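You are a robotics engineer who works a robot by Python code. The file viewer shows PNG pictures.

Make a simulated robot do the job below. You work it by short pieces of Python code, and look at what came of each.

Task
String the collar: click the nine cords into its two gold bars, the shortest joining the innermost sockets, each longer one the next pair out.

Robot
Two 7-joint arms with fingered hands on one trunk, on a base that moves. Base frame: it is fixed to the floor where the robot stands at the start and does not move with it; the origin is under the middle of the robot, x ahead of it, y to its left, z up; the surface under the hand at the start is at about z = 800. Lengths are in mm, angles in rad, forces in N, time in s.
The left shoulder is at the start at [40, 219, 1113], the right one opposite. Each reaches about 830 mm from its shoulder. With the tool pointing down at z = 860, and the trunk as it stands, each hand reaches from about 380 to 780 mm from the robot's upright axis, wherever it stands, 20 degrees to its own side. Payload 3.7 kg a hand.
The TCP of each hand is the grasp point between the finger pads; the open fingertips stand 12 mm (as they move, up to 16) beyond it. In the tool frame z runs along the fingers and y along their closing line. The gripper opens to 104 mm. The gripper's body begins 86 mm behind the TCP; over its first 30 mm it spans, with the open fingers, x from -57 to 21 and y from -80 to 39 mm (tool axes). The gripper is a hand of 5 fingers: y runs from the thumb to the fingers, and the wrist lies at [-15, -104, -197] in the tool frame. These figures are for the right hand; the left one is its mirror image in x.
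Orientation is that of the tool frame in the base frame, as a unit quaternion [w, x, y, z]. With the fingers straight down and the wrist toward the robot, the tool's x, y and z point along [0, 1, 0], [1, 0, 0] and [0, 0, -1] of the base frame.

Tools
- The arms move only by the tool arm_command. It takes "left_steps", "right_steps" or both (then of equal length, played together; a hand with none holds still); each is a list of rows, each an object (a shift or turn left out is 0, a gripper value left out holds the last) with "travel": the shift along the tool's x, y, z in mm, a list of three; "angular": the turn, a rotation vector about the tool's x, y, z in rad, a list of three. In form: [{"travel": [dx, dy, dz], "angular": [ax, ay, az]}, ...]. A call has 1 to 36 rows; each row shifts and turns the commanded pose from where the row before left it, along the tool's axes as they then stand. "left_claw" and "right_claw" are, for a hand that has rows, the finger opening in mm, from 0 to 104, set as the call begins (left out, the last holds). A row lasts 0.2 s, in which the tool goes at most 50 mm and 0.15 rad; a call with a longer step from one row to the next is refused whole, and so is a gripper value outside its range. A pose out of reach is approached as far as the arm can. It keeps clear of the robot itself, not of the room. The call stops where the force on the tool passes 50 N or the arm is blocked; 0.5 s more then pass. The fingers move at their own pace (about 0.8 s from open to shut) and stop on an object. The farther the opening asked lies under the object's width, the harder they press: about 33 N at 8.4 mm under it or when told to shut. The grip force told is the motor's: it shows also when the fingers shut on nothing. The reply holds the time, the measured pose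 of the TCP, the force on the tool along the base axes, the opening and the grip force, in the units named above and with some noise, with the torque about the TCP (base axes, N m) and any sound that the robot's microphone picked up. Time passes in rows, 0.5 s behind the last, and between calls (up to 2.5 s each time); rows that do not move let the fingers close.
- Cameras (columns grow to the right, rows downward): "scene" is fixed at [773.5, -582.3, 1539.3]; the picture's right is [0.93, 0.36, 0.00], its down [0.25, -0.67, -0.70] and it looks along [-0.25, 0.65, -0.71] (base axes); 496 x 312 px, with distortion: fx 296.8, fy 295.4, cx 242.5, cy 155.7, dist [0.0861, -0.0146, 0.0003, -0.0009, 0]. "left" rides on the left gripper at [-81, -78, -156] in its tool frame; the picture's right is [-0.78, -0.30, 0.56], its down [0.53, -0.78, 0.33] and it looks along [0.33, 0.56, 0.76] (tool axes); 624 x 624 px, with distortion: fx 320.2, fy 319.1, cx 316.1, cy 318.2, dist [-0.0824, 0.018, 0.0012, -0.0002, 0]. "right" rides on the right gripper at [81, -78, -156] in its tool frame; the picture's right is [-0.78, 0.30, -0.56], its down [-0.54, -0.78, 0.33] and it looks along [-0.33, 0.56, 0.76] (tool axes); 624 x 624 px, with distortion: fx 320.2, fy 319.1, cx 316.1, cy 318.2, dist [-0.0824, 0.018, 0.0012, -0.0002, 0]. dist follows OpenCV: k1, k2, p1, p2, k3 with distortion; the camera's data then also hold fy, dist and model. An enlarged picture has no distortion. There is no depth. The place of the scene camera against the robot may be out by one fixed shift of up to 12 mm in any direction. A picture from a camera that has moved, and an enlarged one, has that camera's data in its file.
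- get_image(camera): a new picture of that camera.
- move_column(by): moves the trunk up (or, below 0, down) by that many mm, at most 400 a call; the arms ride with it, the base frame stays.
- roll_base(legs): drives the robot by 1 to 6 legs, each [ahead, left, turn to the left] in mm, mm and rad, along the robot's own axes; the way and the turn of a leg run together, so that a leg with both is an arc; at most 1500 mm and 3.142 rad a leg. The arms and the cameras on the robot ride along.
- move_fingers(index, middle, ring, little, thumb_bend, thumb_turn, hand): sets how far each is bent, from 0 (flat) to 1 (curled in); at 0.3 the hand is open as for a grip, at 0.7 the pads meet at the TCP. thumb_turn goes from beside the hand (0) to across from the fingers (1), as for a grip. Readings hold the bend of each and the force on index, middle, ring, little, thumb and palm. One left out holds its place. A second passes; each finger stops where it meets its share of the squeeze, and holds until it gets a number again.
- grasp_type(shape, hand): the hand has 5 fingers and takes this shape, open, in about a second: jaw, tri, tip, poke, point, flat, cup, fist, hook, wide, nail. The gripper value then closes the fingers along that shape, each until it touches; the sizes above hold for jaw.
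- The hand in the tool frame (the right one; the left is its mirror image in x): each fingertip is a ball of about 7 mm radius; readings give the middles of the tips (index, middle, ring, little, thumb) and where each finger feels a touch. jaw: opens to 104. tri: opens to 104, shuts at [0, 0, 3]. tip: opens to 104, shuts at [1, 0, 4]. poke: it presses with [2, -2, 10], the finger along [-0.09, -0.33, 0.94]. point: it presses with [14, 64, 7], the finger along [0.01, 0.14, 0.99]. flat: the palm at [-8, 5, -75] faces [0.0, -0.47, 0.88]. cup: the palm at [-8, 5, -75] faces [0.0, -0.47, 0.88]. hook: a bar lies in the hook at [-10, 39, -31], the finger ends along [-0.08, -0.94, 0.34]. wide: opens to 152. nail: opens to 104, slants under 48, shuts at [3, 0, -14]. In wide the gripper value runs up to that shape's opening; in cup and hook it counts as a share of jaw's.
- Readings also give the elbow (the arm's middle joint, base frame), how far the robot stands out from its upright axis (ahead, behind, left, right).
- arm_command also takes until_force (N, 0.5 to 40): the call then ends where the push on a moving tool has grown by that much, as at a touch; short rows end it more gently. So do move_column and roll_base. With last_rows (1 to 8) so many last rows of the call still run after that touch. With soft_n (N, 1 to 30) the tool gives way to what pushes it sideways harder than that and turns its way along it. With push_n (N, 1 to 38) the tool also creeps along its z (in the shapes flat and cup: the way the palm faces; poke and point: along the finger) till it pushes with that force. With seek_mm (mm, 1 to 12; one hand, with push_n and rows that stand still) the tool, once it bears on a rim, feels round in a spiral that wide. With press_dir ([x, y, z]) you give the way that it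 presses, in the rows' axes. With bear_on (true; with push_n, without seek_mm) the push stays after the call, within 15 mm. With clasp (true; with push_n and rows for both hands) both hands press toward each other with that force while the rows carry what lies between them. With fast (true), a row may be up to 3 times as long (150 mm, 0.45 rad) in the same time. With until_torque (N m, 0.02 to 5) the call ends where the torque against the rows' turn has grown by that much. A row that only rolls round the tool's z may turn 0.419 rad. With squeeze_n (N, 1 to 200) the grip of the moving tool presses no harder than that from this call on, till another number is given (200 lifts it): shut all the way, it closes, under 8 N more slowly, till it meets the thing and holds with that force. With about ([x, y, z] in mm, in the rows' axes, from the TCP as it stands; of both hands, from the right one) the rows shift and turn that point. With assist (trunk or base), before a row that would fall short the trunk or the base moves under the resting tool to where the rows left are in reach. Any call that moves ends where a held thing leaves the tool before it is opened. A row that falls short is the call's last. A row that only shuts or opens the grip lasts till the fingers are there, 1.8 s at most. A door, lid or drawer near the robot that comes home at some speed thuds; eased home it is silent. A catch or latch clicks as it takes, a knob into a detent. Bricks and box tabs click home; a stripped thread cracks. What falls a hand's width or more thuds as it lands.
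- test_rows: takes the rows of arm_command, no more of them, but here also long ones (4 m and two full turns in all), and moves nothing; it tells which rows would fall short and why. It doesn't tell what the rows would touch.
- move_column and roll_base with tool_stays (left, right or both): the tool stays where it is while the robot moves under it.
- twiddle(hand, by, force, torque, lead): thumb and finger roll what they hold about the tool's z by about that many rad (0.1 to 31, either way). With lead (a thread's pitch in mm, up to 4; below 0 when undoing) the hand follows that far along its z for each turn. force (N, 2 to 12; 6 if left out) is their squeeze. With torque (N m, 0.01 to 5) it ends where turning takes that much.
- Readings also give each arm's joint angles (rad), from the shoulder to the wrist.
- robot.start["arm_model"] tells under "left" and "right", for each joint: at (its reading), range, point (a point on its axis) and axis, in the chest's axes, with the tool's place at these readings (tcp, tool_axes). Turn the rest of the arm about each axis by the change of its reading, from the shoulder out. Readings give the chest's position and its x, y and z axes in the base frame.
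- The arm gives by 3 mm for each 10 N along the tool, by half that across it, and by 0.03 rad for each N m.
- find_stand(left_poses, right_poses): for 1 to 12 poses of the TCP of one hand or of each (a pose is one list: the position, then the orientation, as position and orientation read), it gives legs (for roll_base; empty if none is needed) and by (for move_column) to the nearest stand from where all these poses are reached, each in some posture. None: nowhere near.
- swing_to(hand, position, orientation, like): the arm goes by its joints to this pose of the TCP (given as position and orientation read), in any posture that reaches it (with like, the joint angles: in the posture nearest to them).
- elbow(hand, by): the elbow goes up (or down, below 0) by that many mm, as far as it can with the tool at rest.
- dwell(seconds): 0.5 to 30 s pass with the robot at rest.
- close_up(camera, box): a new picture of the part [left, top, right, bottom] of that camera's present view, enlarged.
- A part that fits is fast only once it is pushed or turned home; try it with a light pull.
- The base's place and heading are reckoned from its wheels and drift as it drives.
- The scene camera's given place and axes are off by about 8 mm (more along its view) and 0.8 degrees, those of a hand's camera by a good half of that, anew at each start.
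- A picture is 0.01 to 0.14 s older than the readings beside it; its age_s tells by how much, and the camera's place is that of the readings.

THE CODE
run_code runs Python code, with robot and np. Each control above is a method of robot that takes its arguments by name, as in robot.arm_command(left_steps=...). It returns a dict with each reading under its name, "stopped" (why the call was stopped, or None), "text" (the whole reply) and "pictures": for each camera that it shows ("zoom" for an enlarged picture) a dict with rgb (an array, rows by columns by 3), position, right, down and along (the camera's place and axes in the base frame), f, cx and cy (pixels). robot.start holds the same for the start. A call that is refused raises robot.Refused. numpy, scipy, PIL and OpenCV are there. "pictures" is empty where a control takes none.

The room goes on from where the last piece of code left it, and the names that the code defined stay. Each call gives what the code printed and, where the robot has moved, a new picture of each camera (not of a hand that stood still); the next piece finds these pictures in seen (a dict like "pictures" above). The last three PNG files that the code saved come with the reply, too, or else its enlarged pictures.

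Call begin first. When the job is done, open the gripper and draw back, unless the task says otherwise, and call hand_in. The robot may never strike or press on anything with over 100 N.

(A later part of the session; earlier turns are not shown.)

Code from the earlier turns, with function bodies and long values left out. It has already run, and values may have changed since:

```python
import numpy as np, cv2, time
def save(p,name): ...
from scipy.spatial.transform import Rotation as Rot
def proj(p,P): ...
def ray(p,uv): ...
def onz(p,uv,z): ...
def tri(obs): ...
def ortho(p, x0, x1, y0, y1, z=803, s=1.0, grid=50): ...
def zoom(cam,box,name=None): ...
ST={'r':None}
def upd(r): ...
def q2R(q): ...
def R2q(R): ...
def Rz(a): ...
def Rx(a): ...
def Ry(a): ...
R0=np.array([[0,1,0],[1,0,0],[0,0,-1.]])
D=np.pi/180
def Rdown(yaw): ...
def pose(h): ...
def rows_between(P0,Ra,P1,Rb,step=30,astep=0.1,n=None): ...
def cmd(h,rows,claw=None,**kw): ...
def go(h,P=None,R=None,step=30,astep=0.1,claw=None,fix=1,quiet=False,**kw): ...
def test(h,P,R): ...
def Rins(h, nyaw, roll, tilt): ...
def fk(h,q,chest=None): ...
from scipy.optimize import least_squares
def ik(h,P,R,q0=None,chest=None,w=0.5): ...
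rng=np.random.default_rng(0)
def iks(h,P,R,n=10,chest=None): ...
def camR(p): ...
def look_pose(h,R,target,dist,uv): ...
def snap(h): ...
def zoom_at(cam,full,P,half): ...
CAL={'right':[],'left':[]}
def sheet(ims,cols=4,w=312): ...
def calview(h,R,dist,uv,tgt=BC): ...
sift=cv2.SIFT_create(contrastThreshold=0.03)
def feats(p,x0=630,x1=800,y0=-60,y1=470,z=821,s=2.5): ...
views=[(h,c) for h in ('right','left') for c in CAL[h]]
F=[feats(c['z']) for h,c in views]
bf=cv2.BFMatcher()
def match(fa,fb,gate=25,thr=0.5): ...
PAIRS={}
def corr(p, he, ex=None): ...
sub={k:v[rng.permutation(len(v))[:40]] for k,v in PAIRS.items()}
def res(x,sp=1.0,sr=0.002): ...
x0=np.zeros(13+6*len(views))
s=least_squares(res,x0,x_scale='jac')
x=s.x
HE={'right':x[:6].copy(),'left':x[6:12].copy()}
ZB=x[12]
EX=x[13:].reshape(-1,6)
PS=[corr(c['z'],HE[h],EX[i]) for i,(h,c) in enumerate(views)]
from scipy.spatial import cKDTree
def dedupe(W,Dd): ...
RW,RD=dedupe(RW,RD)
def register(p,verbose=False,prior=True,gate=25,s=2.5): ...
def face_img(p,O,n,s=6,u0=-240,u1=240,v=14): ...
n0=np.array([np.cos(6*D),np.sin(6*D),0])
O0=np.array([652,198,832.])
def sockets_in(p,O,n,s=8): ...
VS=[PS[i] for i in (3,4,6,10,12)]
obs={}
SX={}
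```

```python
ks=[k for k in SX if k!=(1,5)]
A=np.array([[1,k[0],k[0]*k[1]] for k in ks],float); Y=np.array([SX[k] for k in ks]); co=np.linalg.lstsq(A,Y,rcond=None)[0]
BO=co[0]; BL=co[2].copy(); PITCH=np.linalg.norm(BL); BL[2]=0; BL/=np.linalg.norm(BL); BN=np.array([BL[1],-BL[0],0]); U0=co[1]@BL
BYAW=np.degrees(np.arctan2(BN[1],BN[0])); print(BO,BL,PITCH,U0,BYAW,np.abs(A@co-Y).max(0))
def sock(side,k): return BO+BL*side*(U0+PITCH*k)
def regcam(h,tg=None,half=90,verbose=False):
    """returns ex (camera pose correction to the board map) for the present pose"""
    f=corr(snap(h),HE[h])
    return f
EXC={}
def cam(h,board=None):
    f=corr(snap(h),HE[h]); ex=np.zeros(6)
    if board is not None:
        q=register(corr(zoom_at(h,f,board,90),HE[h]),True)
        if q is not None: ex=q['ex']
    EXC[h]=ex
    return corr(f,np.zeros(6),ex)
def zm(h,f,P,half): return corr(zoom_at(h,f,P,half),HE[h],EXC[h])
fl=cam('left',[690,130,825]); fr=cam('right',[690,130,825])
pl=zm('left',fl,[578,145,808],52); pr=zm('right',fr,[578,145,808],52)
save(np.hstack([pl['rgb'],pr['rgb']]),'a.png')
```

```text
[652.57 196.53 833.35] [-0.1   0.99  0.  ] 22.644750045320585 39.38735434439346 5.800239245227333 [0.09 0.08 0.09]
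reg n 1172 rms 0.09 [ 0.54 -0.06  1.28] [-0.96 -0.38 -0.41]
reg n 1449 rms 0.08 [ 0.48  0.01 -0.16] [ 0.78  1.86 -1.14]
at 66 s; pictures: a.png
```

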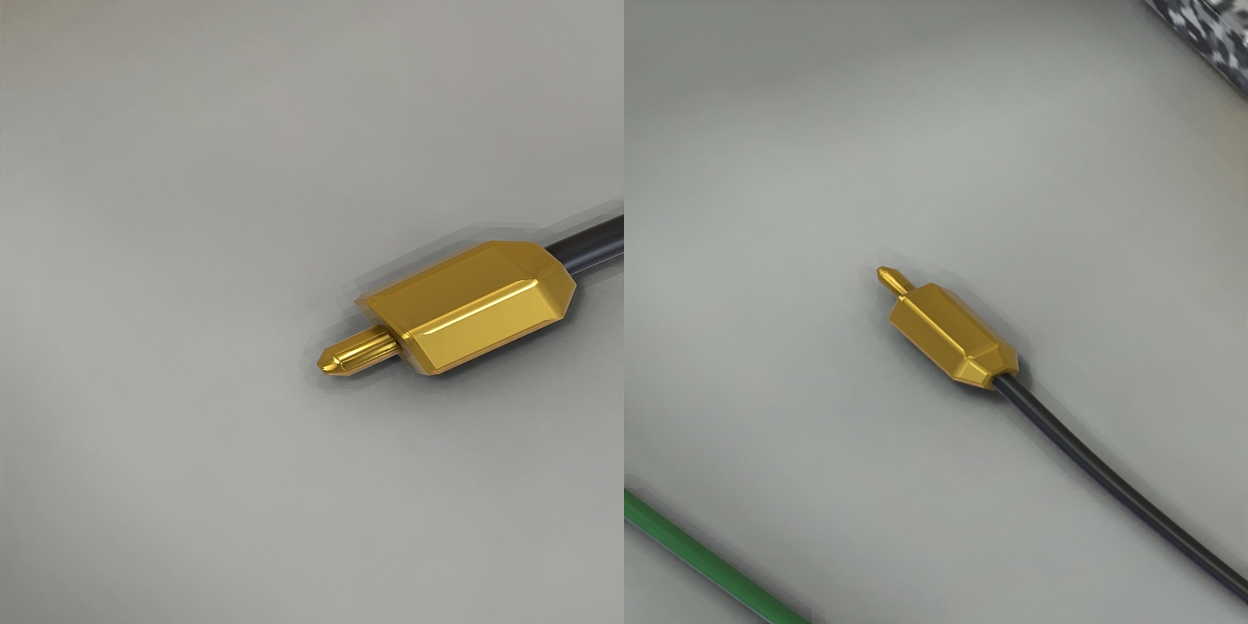

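```python
GEO=dict(a=6.3,Lb=17.,Lt=4.,ar=3.2,rp=1.75,Lp=9.,Lc=2.,ch=0.8)
def plug_pts(G=None):
    G=G or GEO; an=np.arange(6)*np.pi/3; c6=np.c_[np.cos(an),np.sin(an)]; an=np.arange(16)*np.pi/8; c16=np.c_[np.cos(an),np.sin(an)]
    ring=lambda x,r,c: np.c_[np.full(len(c),x),r*c]
    body=np.vstack([ring(0,G['a']-G['ch'],c6),ring(-G['ch'],G['a'],c6),ring(-G['Lb'],G['a'],c6),ring(-G['Lb']-G['Lt'],G['ar'],c6)])
    pin=np.vstack([ring(-1,G['rp'],c16),ring(G['Lp']-G['Lc'],G['rp'],c16),ring(G['Lp'],0.7,c16)])
    return body,pin
def plugR(yaw,pitch,roll): return Rz(yaw)@Ry(-pitch)@Rx(roll)   # x = pin direction, pitch>0 = pin up
def hull(uv):
    i=cv2.convexHull(uv.astype(np.float32),returnPoints=False).ravel(); return uv[i]
def sd_poly(H,pts):
    a=H; b=np.roll(H,-1,0); e=b-a; d=pts[:,None,:]-a[None]
    t=np.clip((d*e).sum(-1)/((e*e).sum(-1)+1e-12),0,1); dist=np.linalg.norm(d-t[...,None]*e,axis=-1).min(1)
    cr=e[None,:,0]*d[...,1]-e[None,:,1]*d[...,0]; ins=(cr>=0).all(1)|(cr<=0).all(1)
    return np.where(ins,-dist,dist)
def sil(p,X,R,G=None): return [hull(proj(p,X+q@R.T)) for q in plug_pts(G)]
def goldmask(rgb):
    f=cv2.GaussianBlur(rgb,(0,0),0.8); hsv=cv2.cvtColor(f,cv2.COLOR_RGB2HSV)
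    m=((hsv[...,0]>=10)&(hsv[...,0]<=30)&(hsv[...,1]>95)&(hsv[...,2]>40)).astype(np.uint8)
    return cv2.morphologyEx(m,cv2.MORPH_CLOSE,np.ones((3,3)))
def edge_pts(p,X,rad=22,bgmin=70,n=250):
    m=goldmask(p['rgb']); uv=proj(p,X); sc=p['f']/((X-p['position'])@p['along'])
    cs,_=cv2.findContours(m,cv2.RETR_EXTERNAL,cv2.CHAIN_APPROX_NONE); out=[]
    fm=np.zeros_like(m); cv2.drawContours(fm,cs,-1,1,-1); g=cv2.GaussianBlur(fm.astype(np.float32),(0,0),2.0)
    gx=cv2.Sobel(g,cv2.CV_32F,1,0); gy=cv2.Sobel(g,cv2.CV_32F,0,1)
    hsv=cv2.cvtColor(cv2.GaussianBlur(p['rgb'],(0,0),1.0),cv2.COLOR_RGB2HSV); H,W=m.shape
    for c in cs:
        if cv2.contourArea(c)<3*sc*sc: continue
        c=c[:,0,:]; nx=-gx[c[:,1],c[:,0]]; ny=-gy[c[:,1],c[:,0]]; nn=np.c_[nx,ny]/(np.hypot(nx,ny)[:,None]+1e-9)
        o=np.round(c+nn*4).astype(int); ok=(o[:,0]>=0)&(o[:,0]<W)&(o[:,1]>=0)&(o[:,1]<H); o=np.clip(o,0,[W-1,H-1])
        b=hsv[o[:,1],o[:,0]]; ok&=(b[:,1]<80)&(b[:,2]>bgmin)&(np.linalg.norm(c-uv,axis=1)<rad*sc)
        out.append(c[ok]+0.3*nn[ok])
    out=np.vstack(out) if out else np.zeros((0,2))
    if len(out)>n: out=out[np.linspace(0,len(out)-1,n).astype(int)]
    return out,sc
def sil_res(p,pts,sc,X,R,G=None):
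    a,b=sil(p,X,R,G); return np.minimum(sd_poly(a,pts),sd_poly(b,pts))/sc
def draw(p,X,R,pts=None,G=None,im=None,col=(255,0,0)):
    im=np.ascontiguousarray(p['rgb'].copy()) if im is None else im
    for Hh in sil(p,X,R,G): cv2.polylines(im,[np.round(Hh*16).astype(np.int32)],True,col,1,cv2.LINE_AA,4)
    if pts is not None:
        for u in pts: im[int(round(u[1])),int(round(u[0]))]=(0,255,255)
    return im
tip,e=tri([(pl,(322,366)),(pr,(881-624,270))]); rear,e2=tri([(pl,(553,266)),(pr,(1001-624,379))]); print(tip,e,rear,e2)
d=(tip-rear)/np.linalg.norm(tip-rear); X0=tip-9*d
E=[(p,)+edge_pts(p,X0-6*d,bgmin=50) for p in (pl,pr)]
keys=list(GEO)
def rf(v): 
    G=dict(zip(keys,v[6:])); return np.concatenate([sil_res(p,pts,sc,v[:3],plugR(*v[3:6]),G) for p,pts,sc in E])
so=least_squares(rf,np.r_[X0,np.arctan2(d[1],d[0]),0,0,[GEO[k] for k in keys]],loss='soft_l1',f_scale=0.1,x_scale='jac'); v=so.x
print(v[:3],v[3:6]/D,dict(zip(keys,np.round(v[6:],2))),np.median(np.abs(so.fun)))
G=dict(zip(keys,v[6:])); save(np.hstack([draw(p,v[:3],plugR(*v[3:6]),pts,G) for p,pts,sc in E]),'a.png')
```

```text
[575.29 157.67 808.17] [0.1135498926227132, 0.1135498926227056] [577.53 129.63 807.71] [0.21981703230712515, 0.21981703230714084]
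[575.91 149.   807.96] [93.89 -0.63  3.02] {'a': np.float64(5.95), 'Lb': np.float64(15.74), 'Lt': np.float64(3.57), 'ar': np.float64(3.67), 'rp': np.float64(1.83), 'Lp': np.float64(8.99), 'Lc': np.float64(1.96), 'ch': np.float64(0.23)} 0.09870605035267307
at 66 s; pictures: a.png
```

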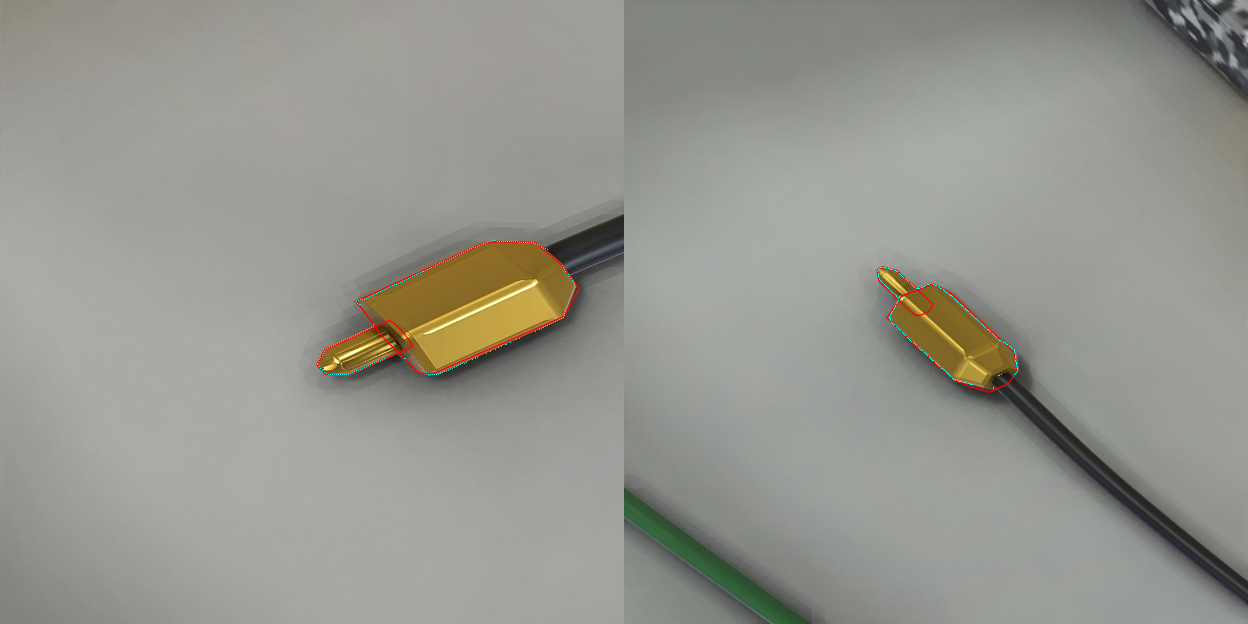

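```python
GEO=dict(a=5.95,Lb=15.8,Lt=3.6,ar=3.6,rp=1.8,Lp=9.0,Lc=2.0,ch=0.3); ZT=802.8; ZP=808.0
go('left',[560,450,1020],Rdown(-10),fix=0)
go('right',[600,-190,1000],Rdown(40),fix=0)
fr=cam('right',[690,30,825])
pr=zm('right',fr,[580,-40,805],190)
save(ortho(pr,430,740,-240,180,805.5,s=3,grid=20),'a.png')
```

```text
reg n 871 rms 0.08 [ 0.4  -0.27  0.49] [ 2.2   4.05 -0.62]
at 70 s; pictures: scene, right, left, a.png
```

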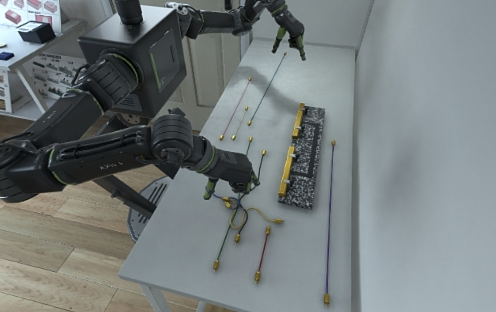

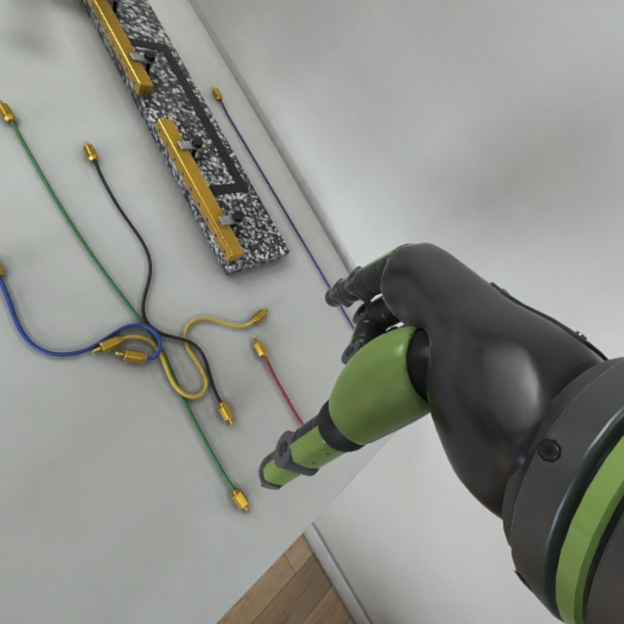

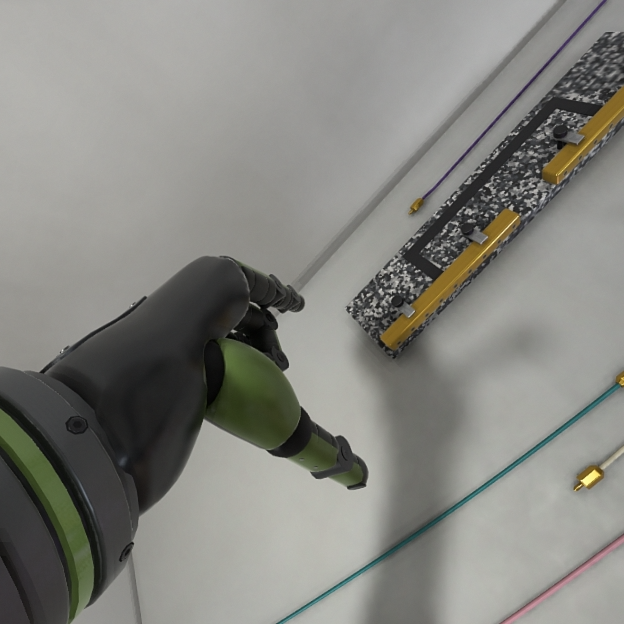

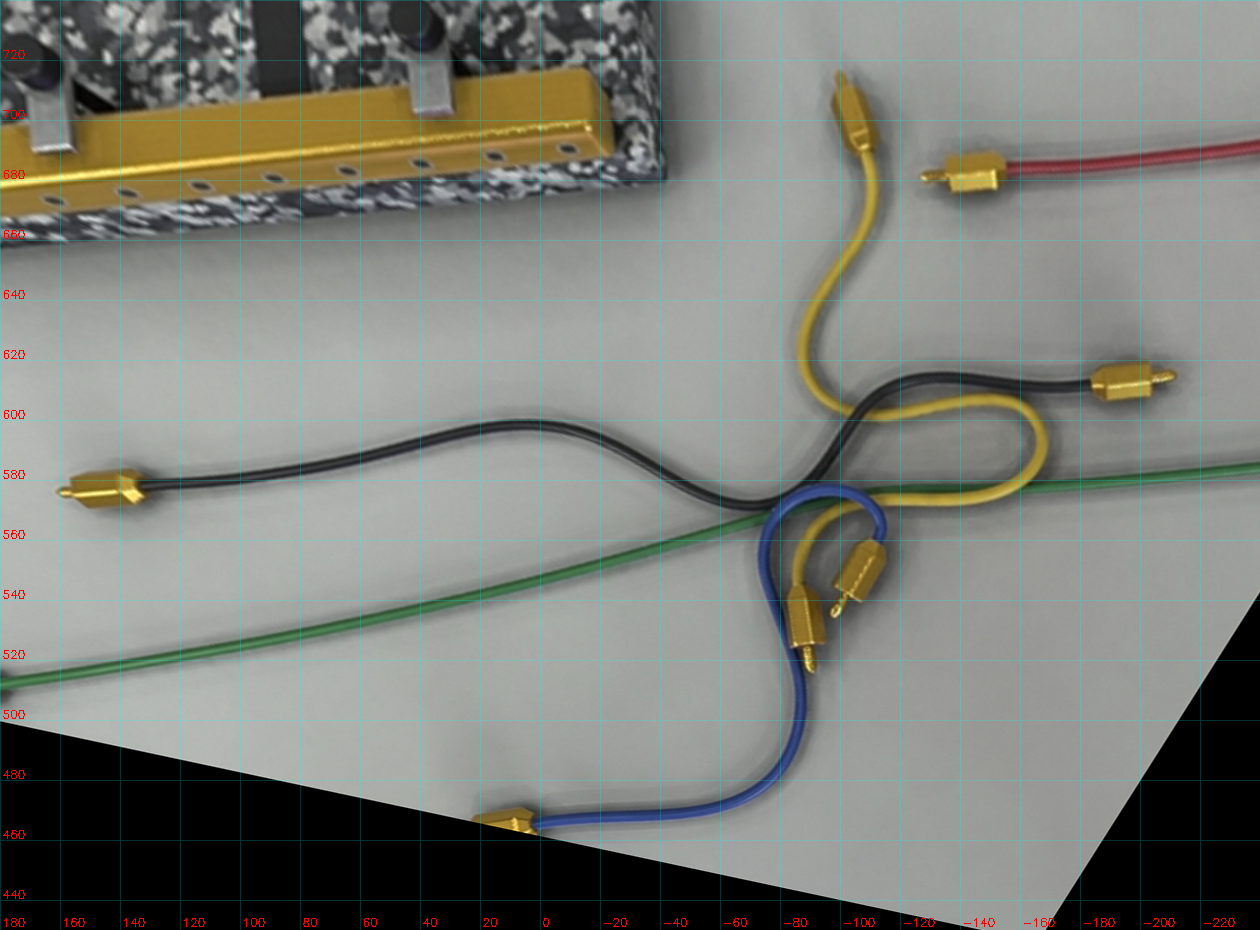

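```python
go('right',[590,130,960],Rins('right',6,0,0),claw=10,fix=0)
Rl=Rz(-30*D)@Ry(-35*D)@R0
P=look_pose('left',Rl,[590,130,990],300,(450,260)); print(P)
print(test('left',P,Rl)['text'])
go('left',P,Rl,fix=0)
fl=cam('left'); a=zm('left',fl,[590,120,1000],110)
go('right',[590,130,960],Rdown(30),fix=0)
b=zm('left',fl,[590,120,1000],110)
save(np.hstack([a['rgb'],b['rgb']]),'a.png'); print(ST['r']['right_fingertips'])
```

```text
[ 537.78  282.89 1025.79]
every row is in reach
left fingertips at the last pose, as now bent (base frame): [[580.0, 257.0, 1057.0], [516.0, 304.0, 1062.0], [518.0, 322.0, 1067.0], [520.0, 334.0, 1072.0], [496.0, 306.0, 990.0]]
go left err 6.0 mm 0.037 rad t: 74.4
[[0.4, 12.6, 4.0], [-8.7, -2.9, -46.6], [-25.3, -7.4, -54.8], [-37.2, -7.3, -60.7], [0.4, -12.6, 2.9]]
at 78 s; pictures: scene, right, left, a.png
```

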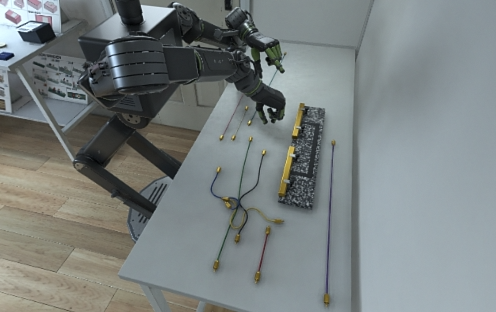

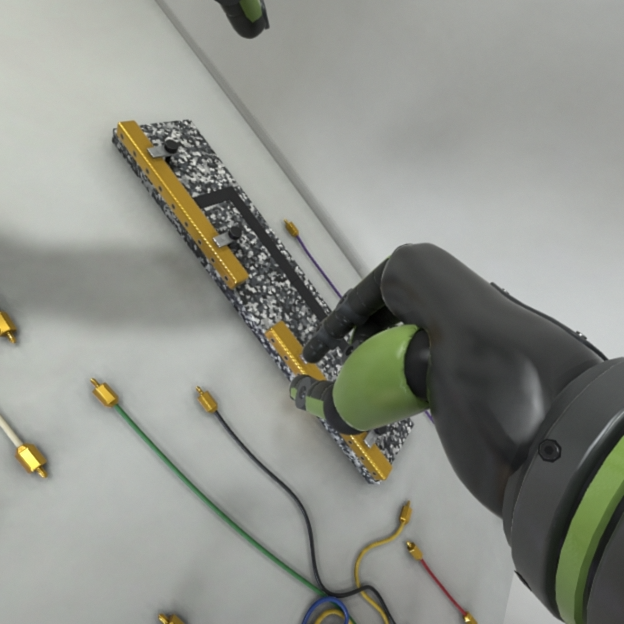

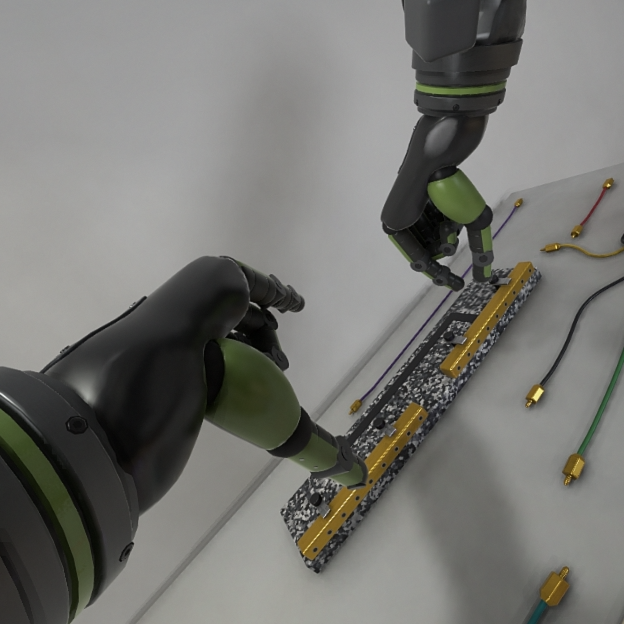

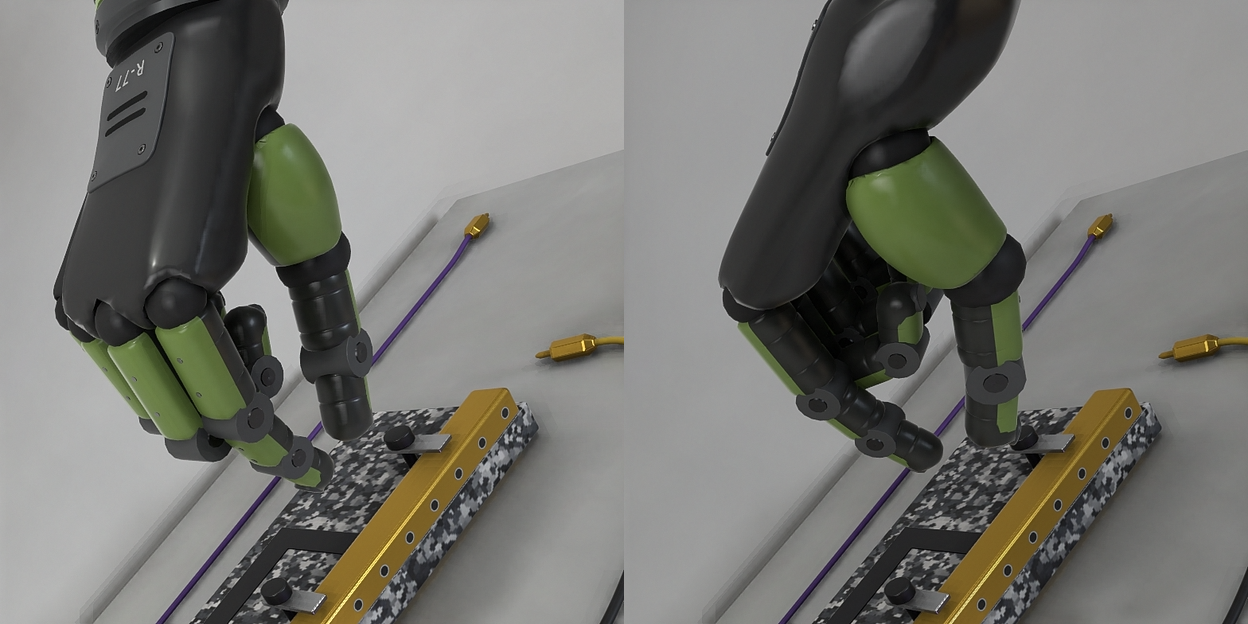

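```python
go('left',[560,450,1020],Rdown(-10),fix=0)
SG={'right':1,'left':-1}
def mid(h): return np.array([0.4*SG[h],0,3.5])
def uvec(yaw): return np.array([np.cos(yaw*D),np.sin(yaw*D),0])
def fit_flat(p,C,yaw,multi=True,bgmin=55):
    """C: rough body centre, yaw: rough pin direction (deg). returns front-face centre, yaw, residual"""
    C=np.array([C[0],C[1],ZP]); 
    m=goldmask(p['rgb']); sc=p['f']/((C-p['position'])@p['along'])
    mo=cv2.morphologyEx(m,cv2.MORPH_OPEN,cv2.getStructuringElement(cv2.MORPH_ELLIPSE,(int(6*sc)|1,)*2))
    n,lab,st,cen=cv2.connectedComponentsWithStats(mo)
    if n>1:
        W=onz(p,cen[1:],ZP); dd=np.linalg.norm(W-C,axis=1); C=W[np.argmin(dd)]
    pts,sc=edge_pts(p,C,rad=19,bgmin=bgmin); best=None
    for y0 in ([yaw,yaw+25,yaw-25] if multi else [yaw]):
        X0=C+9*uvec(y0)
        f=lambda v: sil_res(p,pts,sc,np.array([v[0],v[1],ZP]),plugR(v[2]*D,0,0))
        so=least_squares(f,[X0[0],X0[1],y0],loss='cauchy',f_scale=0.5)
        if best is None or so.cost<best.cost: best=so
    v=best.x; X=np.array([v[0],v[1],ZP])
    return X,v[2],float(np.median(np.abs(best.fun))),draw(p,X,plugR(v[2]*D,0,0),pts)
TILT=20; GD=10.0
def grasp_pose(h,X,yaw,up,tilt=None,rev=False):
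    tilt=TILT if tilt is None else tilt
    R=Rins(h,yaw+(180 if rev else 0),0,tilt); G=X-GD*uvec(yaw); G[2]=ZT+7+up
    return G-R@mid(h),R
X=np.array([698,-281,ZP]); yaw=-84
P,R=grasp_pose('right',X,yaw,60); print(test('right',P,R)['text'])
go('right',P+[0,0,60],R,claw=40,fix=0); go('right',P,R)
fr=cam('right'); p=zm('right',fr,X,52)
X,yaw,e,im=fit_flat(p,X-9*uvec(yaw),yaw); print(X,yaw,e); save(im,'a.png'); print(ST['r']['right_joint angles'],ST['r']['right_elbow'])
```

```text
every row is in reach
right fingertips at the last pose, as now bent (base frame): [[708.0, -271.0, 870.0], [692.0, -264.0, 922.0], [689.0, -277.0, 935.0], [689.0, -286.0, 944.0], [683.0, -274.0, 871.0]]
[ 695.28 -282.88  808.  ] -83.45607920796041 0.15042729721613
[1.904, 1.283, -2.133, 1.744, 0.944, -0.92, 0.625] [330.4, -357.2, 1134.9]
at 86 s; pictures: scene, right, left, a.png
```

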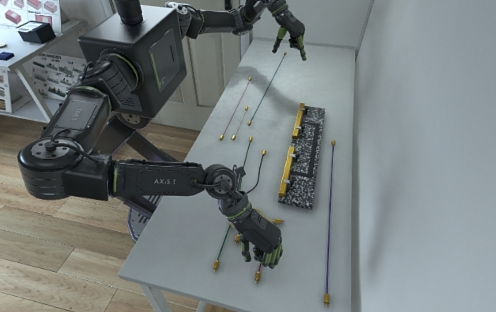

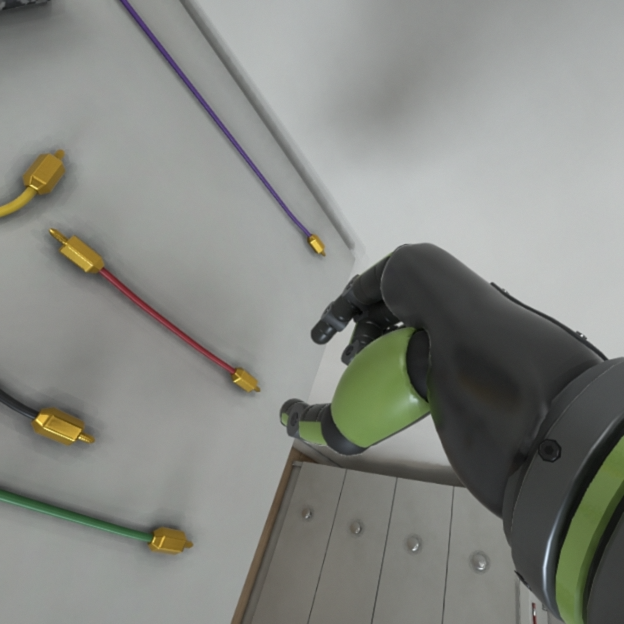

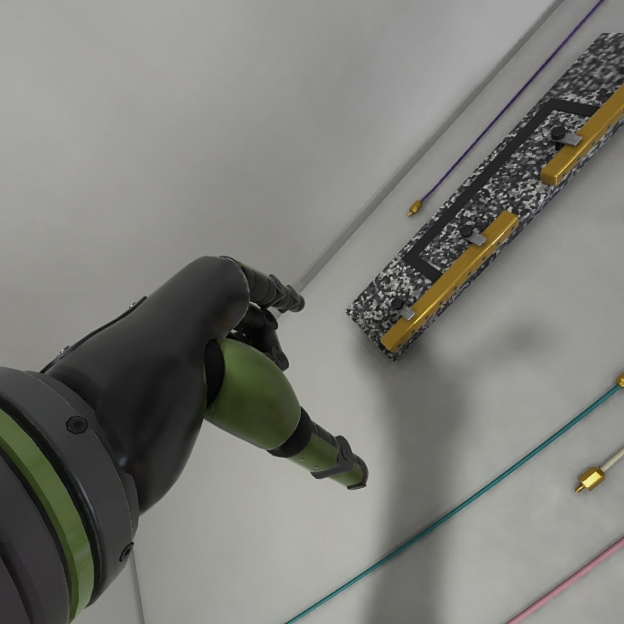

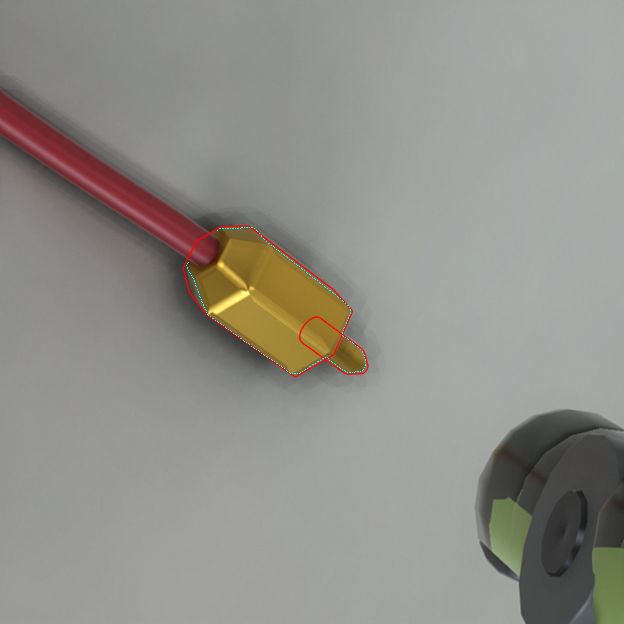

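```python
def fit_flat(p,C,yaw,multi=True,bgmin=55,zp=None,snapc=True):
    zp=ZP if zp is None else zp
    C=np.array([C[0],C[1],zp]); 
    m=goldmask(p['rgb']); sc=p['f']/((C-p['position'])@p['along'])
    mo=cv2.morphologyEx(m,cv2.MORPH_OPEN,cv2.getStructuringElement(cv2.MORPH_ELLIPSE,(int(6*sc)|1,)*2))
    n,lab,st,cen=cv2.connectedComponentsWithStats(mo)
    if n>1 and snapc:
        W=onz(p,cen[1:],zp); dd=np.linalg.norm(W-C,axis=1); C=W[np.argmin(dd)]
    pts,sc=edge_pts(p,C,rad=19,bgmin=bgmin); best=None
    for y0 in ([yaw,yaw+25,yaw-25] if multi else [yaw]):
        X0=C+9*uvec(y0)
        f=lambda v: sil_res(p,pts,sc,np.array([v[0],v[1],zp]),plugR(v[2]*D,0,0))
        so=least_squares(f,[X0[0],X0[1],y0],loss='cauchy',f_scale=0.5)
        if best is None or so.cost<best.cost: best=so
    v=best.x; X=np.array([v[0],v[1],zp])
    return X,v[2],float(np.median(np.abs(best.fun))),draw(p,X,plugR(v[2]*D,0,0),pts)
def rel(h,d,n=1,claw=None,pad=0,**kw):
    P0,R=pose(h); return cmd(h,[{'travel':(R.T@np.asarray(d,float)/n).tolist()}]*n+[{}]*pad,claw,**kw)
def tips(h):
    P0,R=pose(h); t=np.array(ST['r'][h+'_fingertips']); return P0+t[[0,4]]@R.T
def brief(h):
    r=ST['r']; print(h,'P',r[h+'_position'],'F',r.get(h+'_mean force',r[h+'_contact_force']),'w',r[h+'_width'],'grip',r[h+'_finger_force'],'ff',[r[h+'_finger forces'][i] for i in (0,4)],'tips',[r[h+'_fingertips'][i] for i in (0,4)],'stop',r['stopped'],{k:r[k] for k in r if 'sound' in k or 'hear' in k})
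phov=p
P,R=grasp_pose('right',X,yaw,7)
go('right',P,R,claw=26,step=15); brief('right')
r=rel('right',[0,0,-12],n=12,until_force=2); print(r['text']); print(tips('right'))
fr=cam('right'); p=zm('right',fr,X,52); save(draw(p,X,plugR(yaw*D,0,0)),'a.png')
```

```text
right P [695.0, -270.4, 820.7] F [-0.5, -0.3, 0.2] w 24.5 grip 0.0 ff [0.0, 0.0] tips [[-0.4, 19.7, 4.0], [0.2, -21.1, 2.1]] stop None {}
t: 90.6
left_position: [561.3, 449.4, 1021.2]
left_orientation: [0.0, 0.768, 0.641, 0.003]
left_contact_force: [0.5, 0.6, 0.0]
left_ft_torque: [-0.04, -0.01, -0.07]
left_width: 104.1
left_finger_force: 0.1
left_shape: tip
left_bend: [0.3, 0.93, 0.95, 0.96, 0.3, 0.97]
left_finger forces: [0.0, 0.1, 0.1, 0.1, 0.0, 0.0]
left_fingertips: [[0.0, 57.6, 2.4], [9.2, -3.3, -47.2], [25.5, -7.3, -54.3], [36.3, -8.2, -61.5], [-0.1, -60.1, 2.5]]
left_joint angles: [1.044, 0.956, -0.49, 2.075, 1.201, -1.721, 0.508]
left_elbow: [295.5, 637.2, 1030.1]
right_position: [694.8, -270.9, 812.4]
right_orientation: [0.128, 0.656, 0.735, -0.117]
right_contact_force: [-0.7, -1.2, -0.2]
right_ft_torque: [0.01, -0.01, 0.01]
right_width: 25.8
right_finger_force: 0.0
right_shape: tip
right_bend: [0.6, 0.93, 0.95, 0.96, 0.6, 1.0]
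right_finger forces: [0.2, 0.0, 0.0, 0.0, 0.2, 0.0]
right_fingertips: [[-0.4, 19.7, 4.0], [-8.9, -2.8, -46.6], [-25.5, -7.3, -56.1], [-35.5, -8.6, -62.4], [0.2, -21.1, 2.1]]
right_joint angles: [1.744, 1.251, -2.145, 1.696, 0.808, -0.794, 0.754]
right_elbow: [341.6, -349.1, 1121.0]
right joints allow a turn about the tool's z of: [2.967, -2.094]
trunk travel left (down, up): [-350.0, 121.0]
robot x, y, heading: [133.9, 143.8, 0.105]
stands out: [559.0, 374.0, 552.0, 584.0]
chest position: [135.4, 145.5, 1111.4]
chest axes: [[0.9944, 0.1058, -0.0014], [-0.1058, 0.9944, 0.0004], [0.0014, -0.0002, 1.0]]
stopped in row 12 (right hand): the force on the tool changed by as much as was asked; the commanded pose now lies on the row's line, as far along as the tool got
[[ 714.56 -270.42  808.7 ]
 [ 673.89 -273.8   810.44]]
at 91 s; pictures: scene, right, a.png
```

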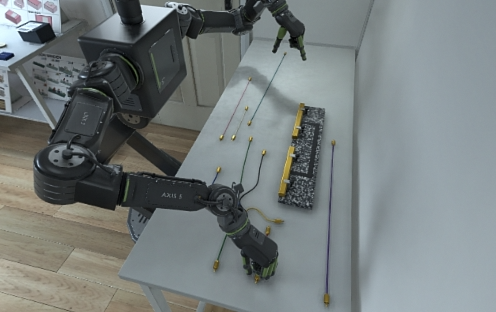

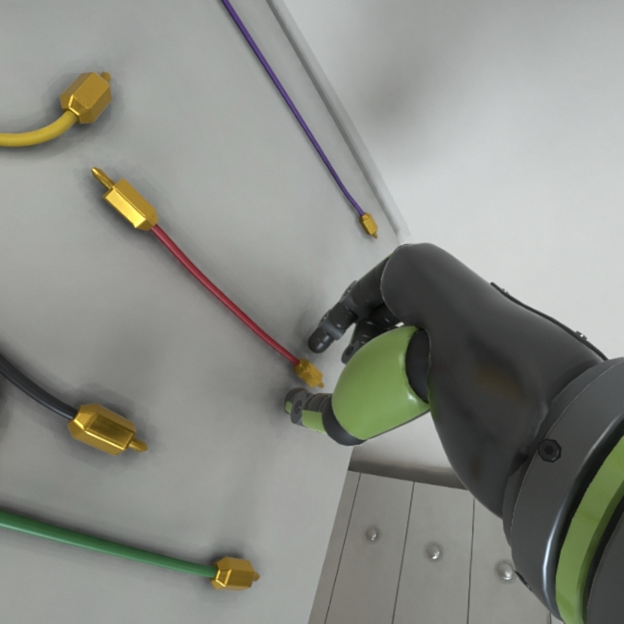

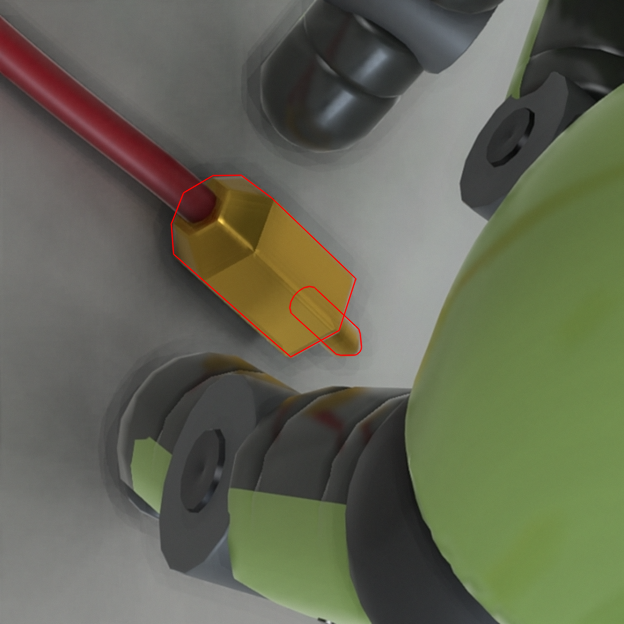

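```python
r=cmd('right',[{}]*2,claw=0,squeeze_n=10); brief('right')
fr=cam('right'); a=zm('right',fr,X,52)
r=rel('right',[0,0,24],n=4,pad=2); brief('right')
fr=cam('right'); b=zm('right',fr,X+[0,0,24],52)
s=zoom('scene',[220,240,300,300])
save(np.hstack([draw(a,X,plugR(yaw*D,0,0)),draw(b,X+[0,0,24],plugR(yaw*D,0,0))]),'a.png'); save(s,'b.png')
```

```text
right P [695.9, -271.8, 813.2] F [0.14, 0.2, 1.57] w 0.1 grip 5.4 ff [3.8, 2.0] tips [[1.1, 11.6, 5.7], [0.2, -11.7, 4.3]] stop None {}
right P [694.8, -270.3, 836.3] F [-0.07, -0.11, -0.13] w 0.1 grip 9.8 ff [0.1, 0.0] tips [[5.2, 3.5, 4.0], [0.3, -5.2, 2.6]] stop None {}
at 93 s; pictures: scene, right, a.png, b.png
```

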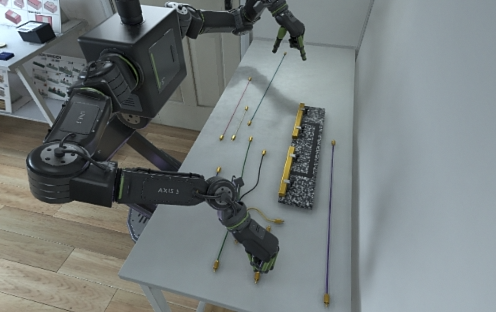

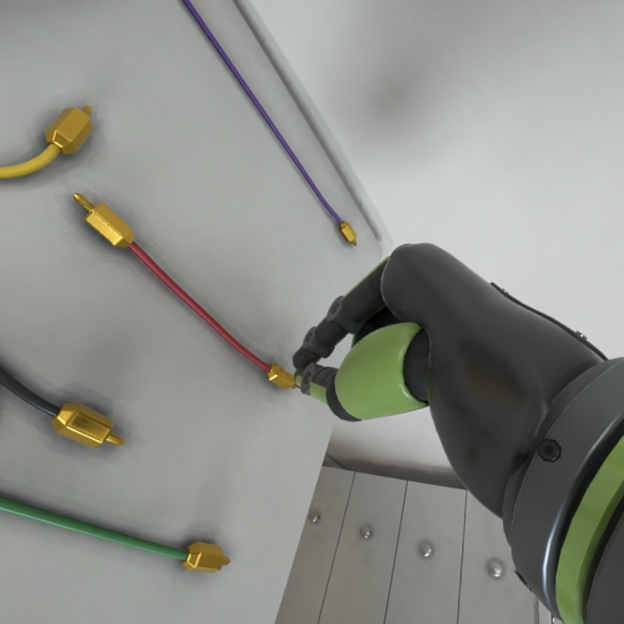

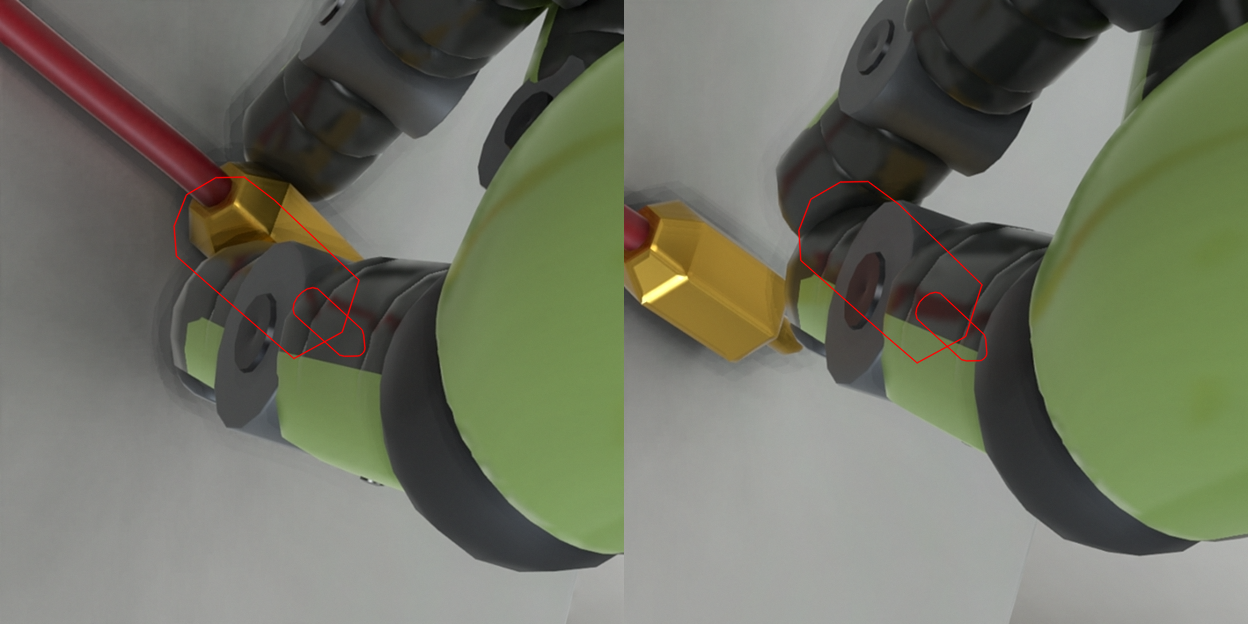

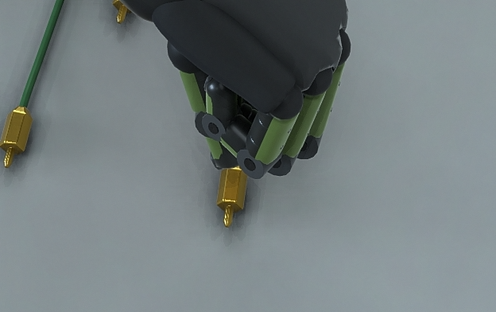

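```python
cmd('right',[{}]*2,claw=28)
P,R=grasp_pose('right',X,yaw,30); go('right',P,R)
fr=cam('right'); p=zm('right',fr,X,52)
X,yaw,e,im=fit_flat(p,X-9*uvec(yaw),yaw); print(X,yaw,e)
P,R=grasp_pose('right',X,yaw,4); go('right',P,R,claw=24,step=15); brief('right')
def tdir(h,d): return (pose(h)[1].T@np.asarray(d,float)).tolist()
r=cmd('right',[{}]*6,push_n=3,press_dir=tdir('right',[0,0,-1])); brief('right'); print(tips('right'))
r=cmd('right',[{}]*8,claw=0,squeeze_n=5,push_n=3,press_dir=tdir('right',[0,0,-1])); brief('right'); print(tips('right')); print(r['text'][-700:])
fr=cam('right'); a=zm('right',fr,X,52)
ia=draw(a,X,plugR(yaw*D,0,0))
for t in tips('right'):
    uv=proj(a,t); sc=a['f']/((t-a['position'])@a['along']); cv2.circle(ia,tuple(int(u) for u in uv),int(7*sc),(0,255,255),1)
save(np.hstack([im,ia]),'a.png')
```

```text
[ 695.7  -282.42  808.  ] -78.43007382375936 0.12454111252101346
right P [694.4, -271.3, 816.7] F [-0.2, -0.2, -0.3] w 21.8 grip 0.0 ff [0.0, 0.0] tips [[0.3, 18.9, 3.5], [-0.5, -20.0, 2.8]] stop None {}
right P [693.9, -269.2, 811.8] F [-0.31, 0.19, 1.55] w 22.9 grip 0.0 ff [1.6, 3.1] tips [[0.3, 18.9, 3.5], [-1.1, -19.2, 3.3]] stop None {}
[[ 712.61 -266.25  808.51]
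 [ 675.56 -275.23  808.97]]
right P [694.7, -269.2, 813.7] F [0.79, 0.11, 3.45] w 1.1 grip 5.1 ff [6.4, 5.3] tips [[0.8, 8.2, 5.4], [0.1, -12.4, 2.8]] stop None {}
[[ 702.98 -268.61  808.4 ]
 [ 682.75 -272.56  810.97]]
ht_bend: [0.66, 0.99, 1.0, 1.0, 0.67, 1.0]
right_finger forces: [6.4, 0.0, 0.0, 0.0, 5.3, 0.0]
right_fingertips: [[0.8, 8.2, 5.4], [-8.9, -2.6, -56.0], [-24.3, -6.1, -63.3], [-36.1, -6.2, -69.7], [0.1, -12.4, 2.8]]
right_touch: [[1.8, 3.6, 7.4], -, -, -, [1.3, -7.4, 6.4]]
right_joint angles: [1.723, 1.281, -2.117, 1.7, 0.827, -0.726, 0.648]
right_elbow: [336.0, -355.0, 1120.2]
right joints allow a turn about the tool's z of: [2.967, -2.443]
trunk travel left (down, up): [-350.0, 121.0]
robot x, y, heading: [133.8, 143.8, 0.105]
stands out: [554.0, 374.0, 552.0, 585.0]
chest position: [134.4, 145.3, 1113.0]
chest axes: [[0.9944, 0.1057, -0.0009], [-0.1057, 0.9944, 0.0], [0.0009, 0.0001, 1.0]]
at 101 s; pictures: scene, right, a.png
```

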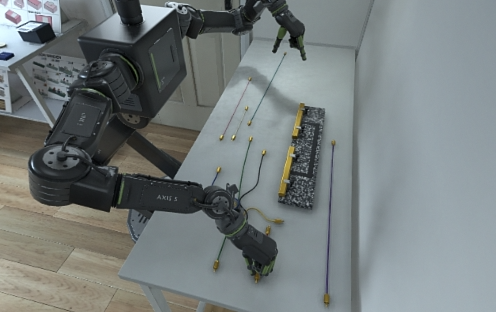

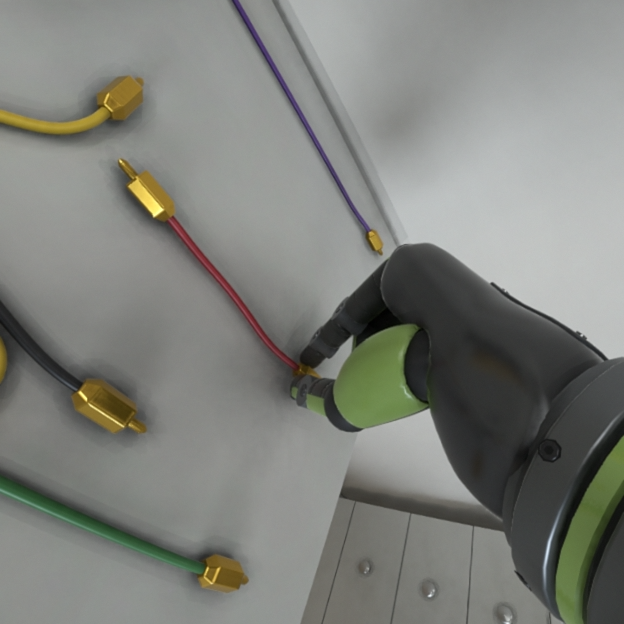

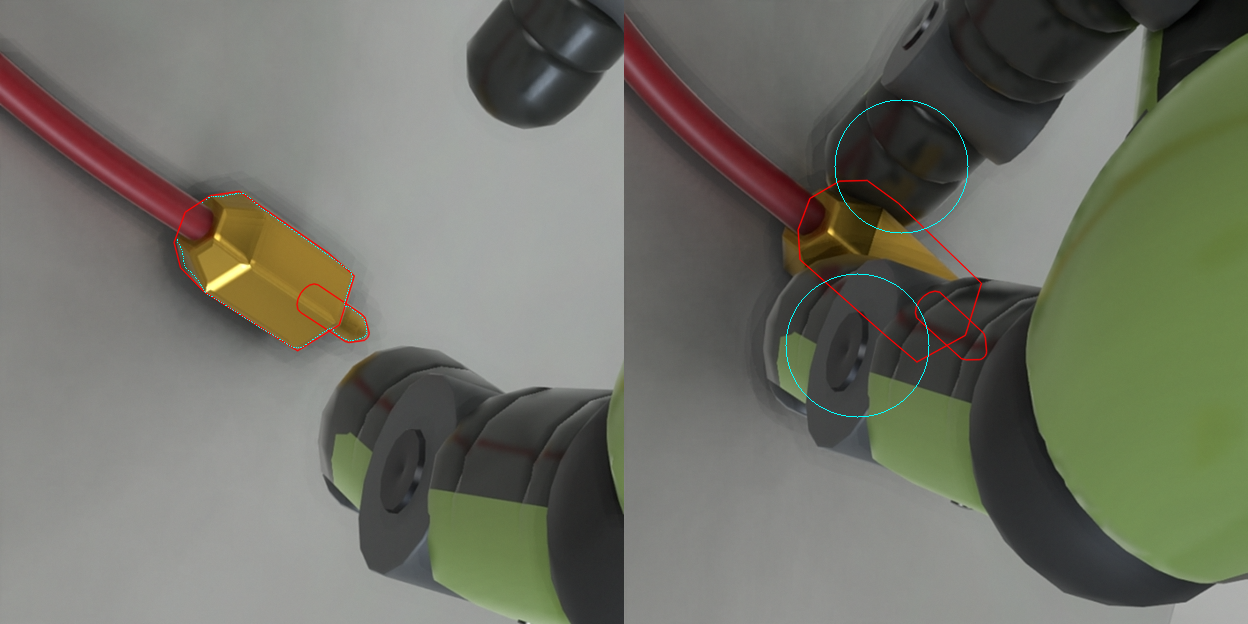

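```python
def brief(h):
    r=ST['r']; t=r.get(h+'_touch')
    print(h,'P',r[h+'_position'],'F',r.get(h+'_mean force',r[h+'_contact_force']),'w',r[h+'_width'],'grip',r[h+'_finger_force'],'ff',[r[h+'_finger forces'][i] for i in (0,1,4)],'tips',[r[h+'_fingertips'][i] for i in (0,4)],'touch',t,'stop',r['stopped'])
    for l in r['text'].split('\n'):
        if ':' not in l[:32] or any(w in l for w in ('sound','heard','click','thud')):
            if 'joints allow' not in l and 'trunk travel' not in l: print('   >>',l)
r=rel('right',[0,0,4],n=4,pad=2); brief('right')
r=rel('right',[0,0,10],n=4,pad=2); brief('right')
fr=cam('right'); a=zm('right',fr,pose('right')[0],52); save(a,'a.png')
```

```text
right P [693.9, -270.6, 815.8] F [-0.56, 0.42, 0.63] w 3.0 grip 2.9 ff [2.4, 0.0, 3.2] tips [[0.5, 7.6, 3.5], [1.2, -12.1, 2.9]] touch [[1.8, 2.7, 7.9], None, None, None, [1.9, -7.5, 5.8]] stop None
right P [694.2, -271.1, 824.5] F [0.3, -0.4, -0.3] w 0.0 grip 2.4 ff [0.0, 0.2, 0.0] tips [[2.3, 4.6, 4.7], [0.5, -6.9, 2.8]] touch None stop stopped in row 5 (right hand): the held thing left the tool; the commanded pose is now the measured one
at 104 s; pictures: scene, right, a.png
```

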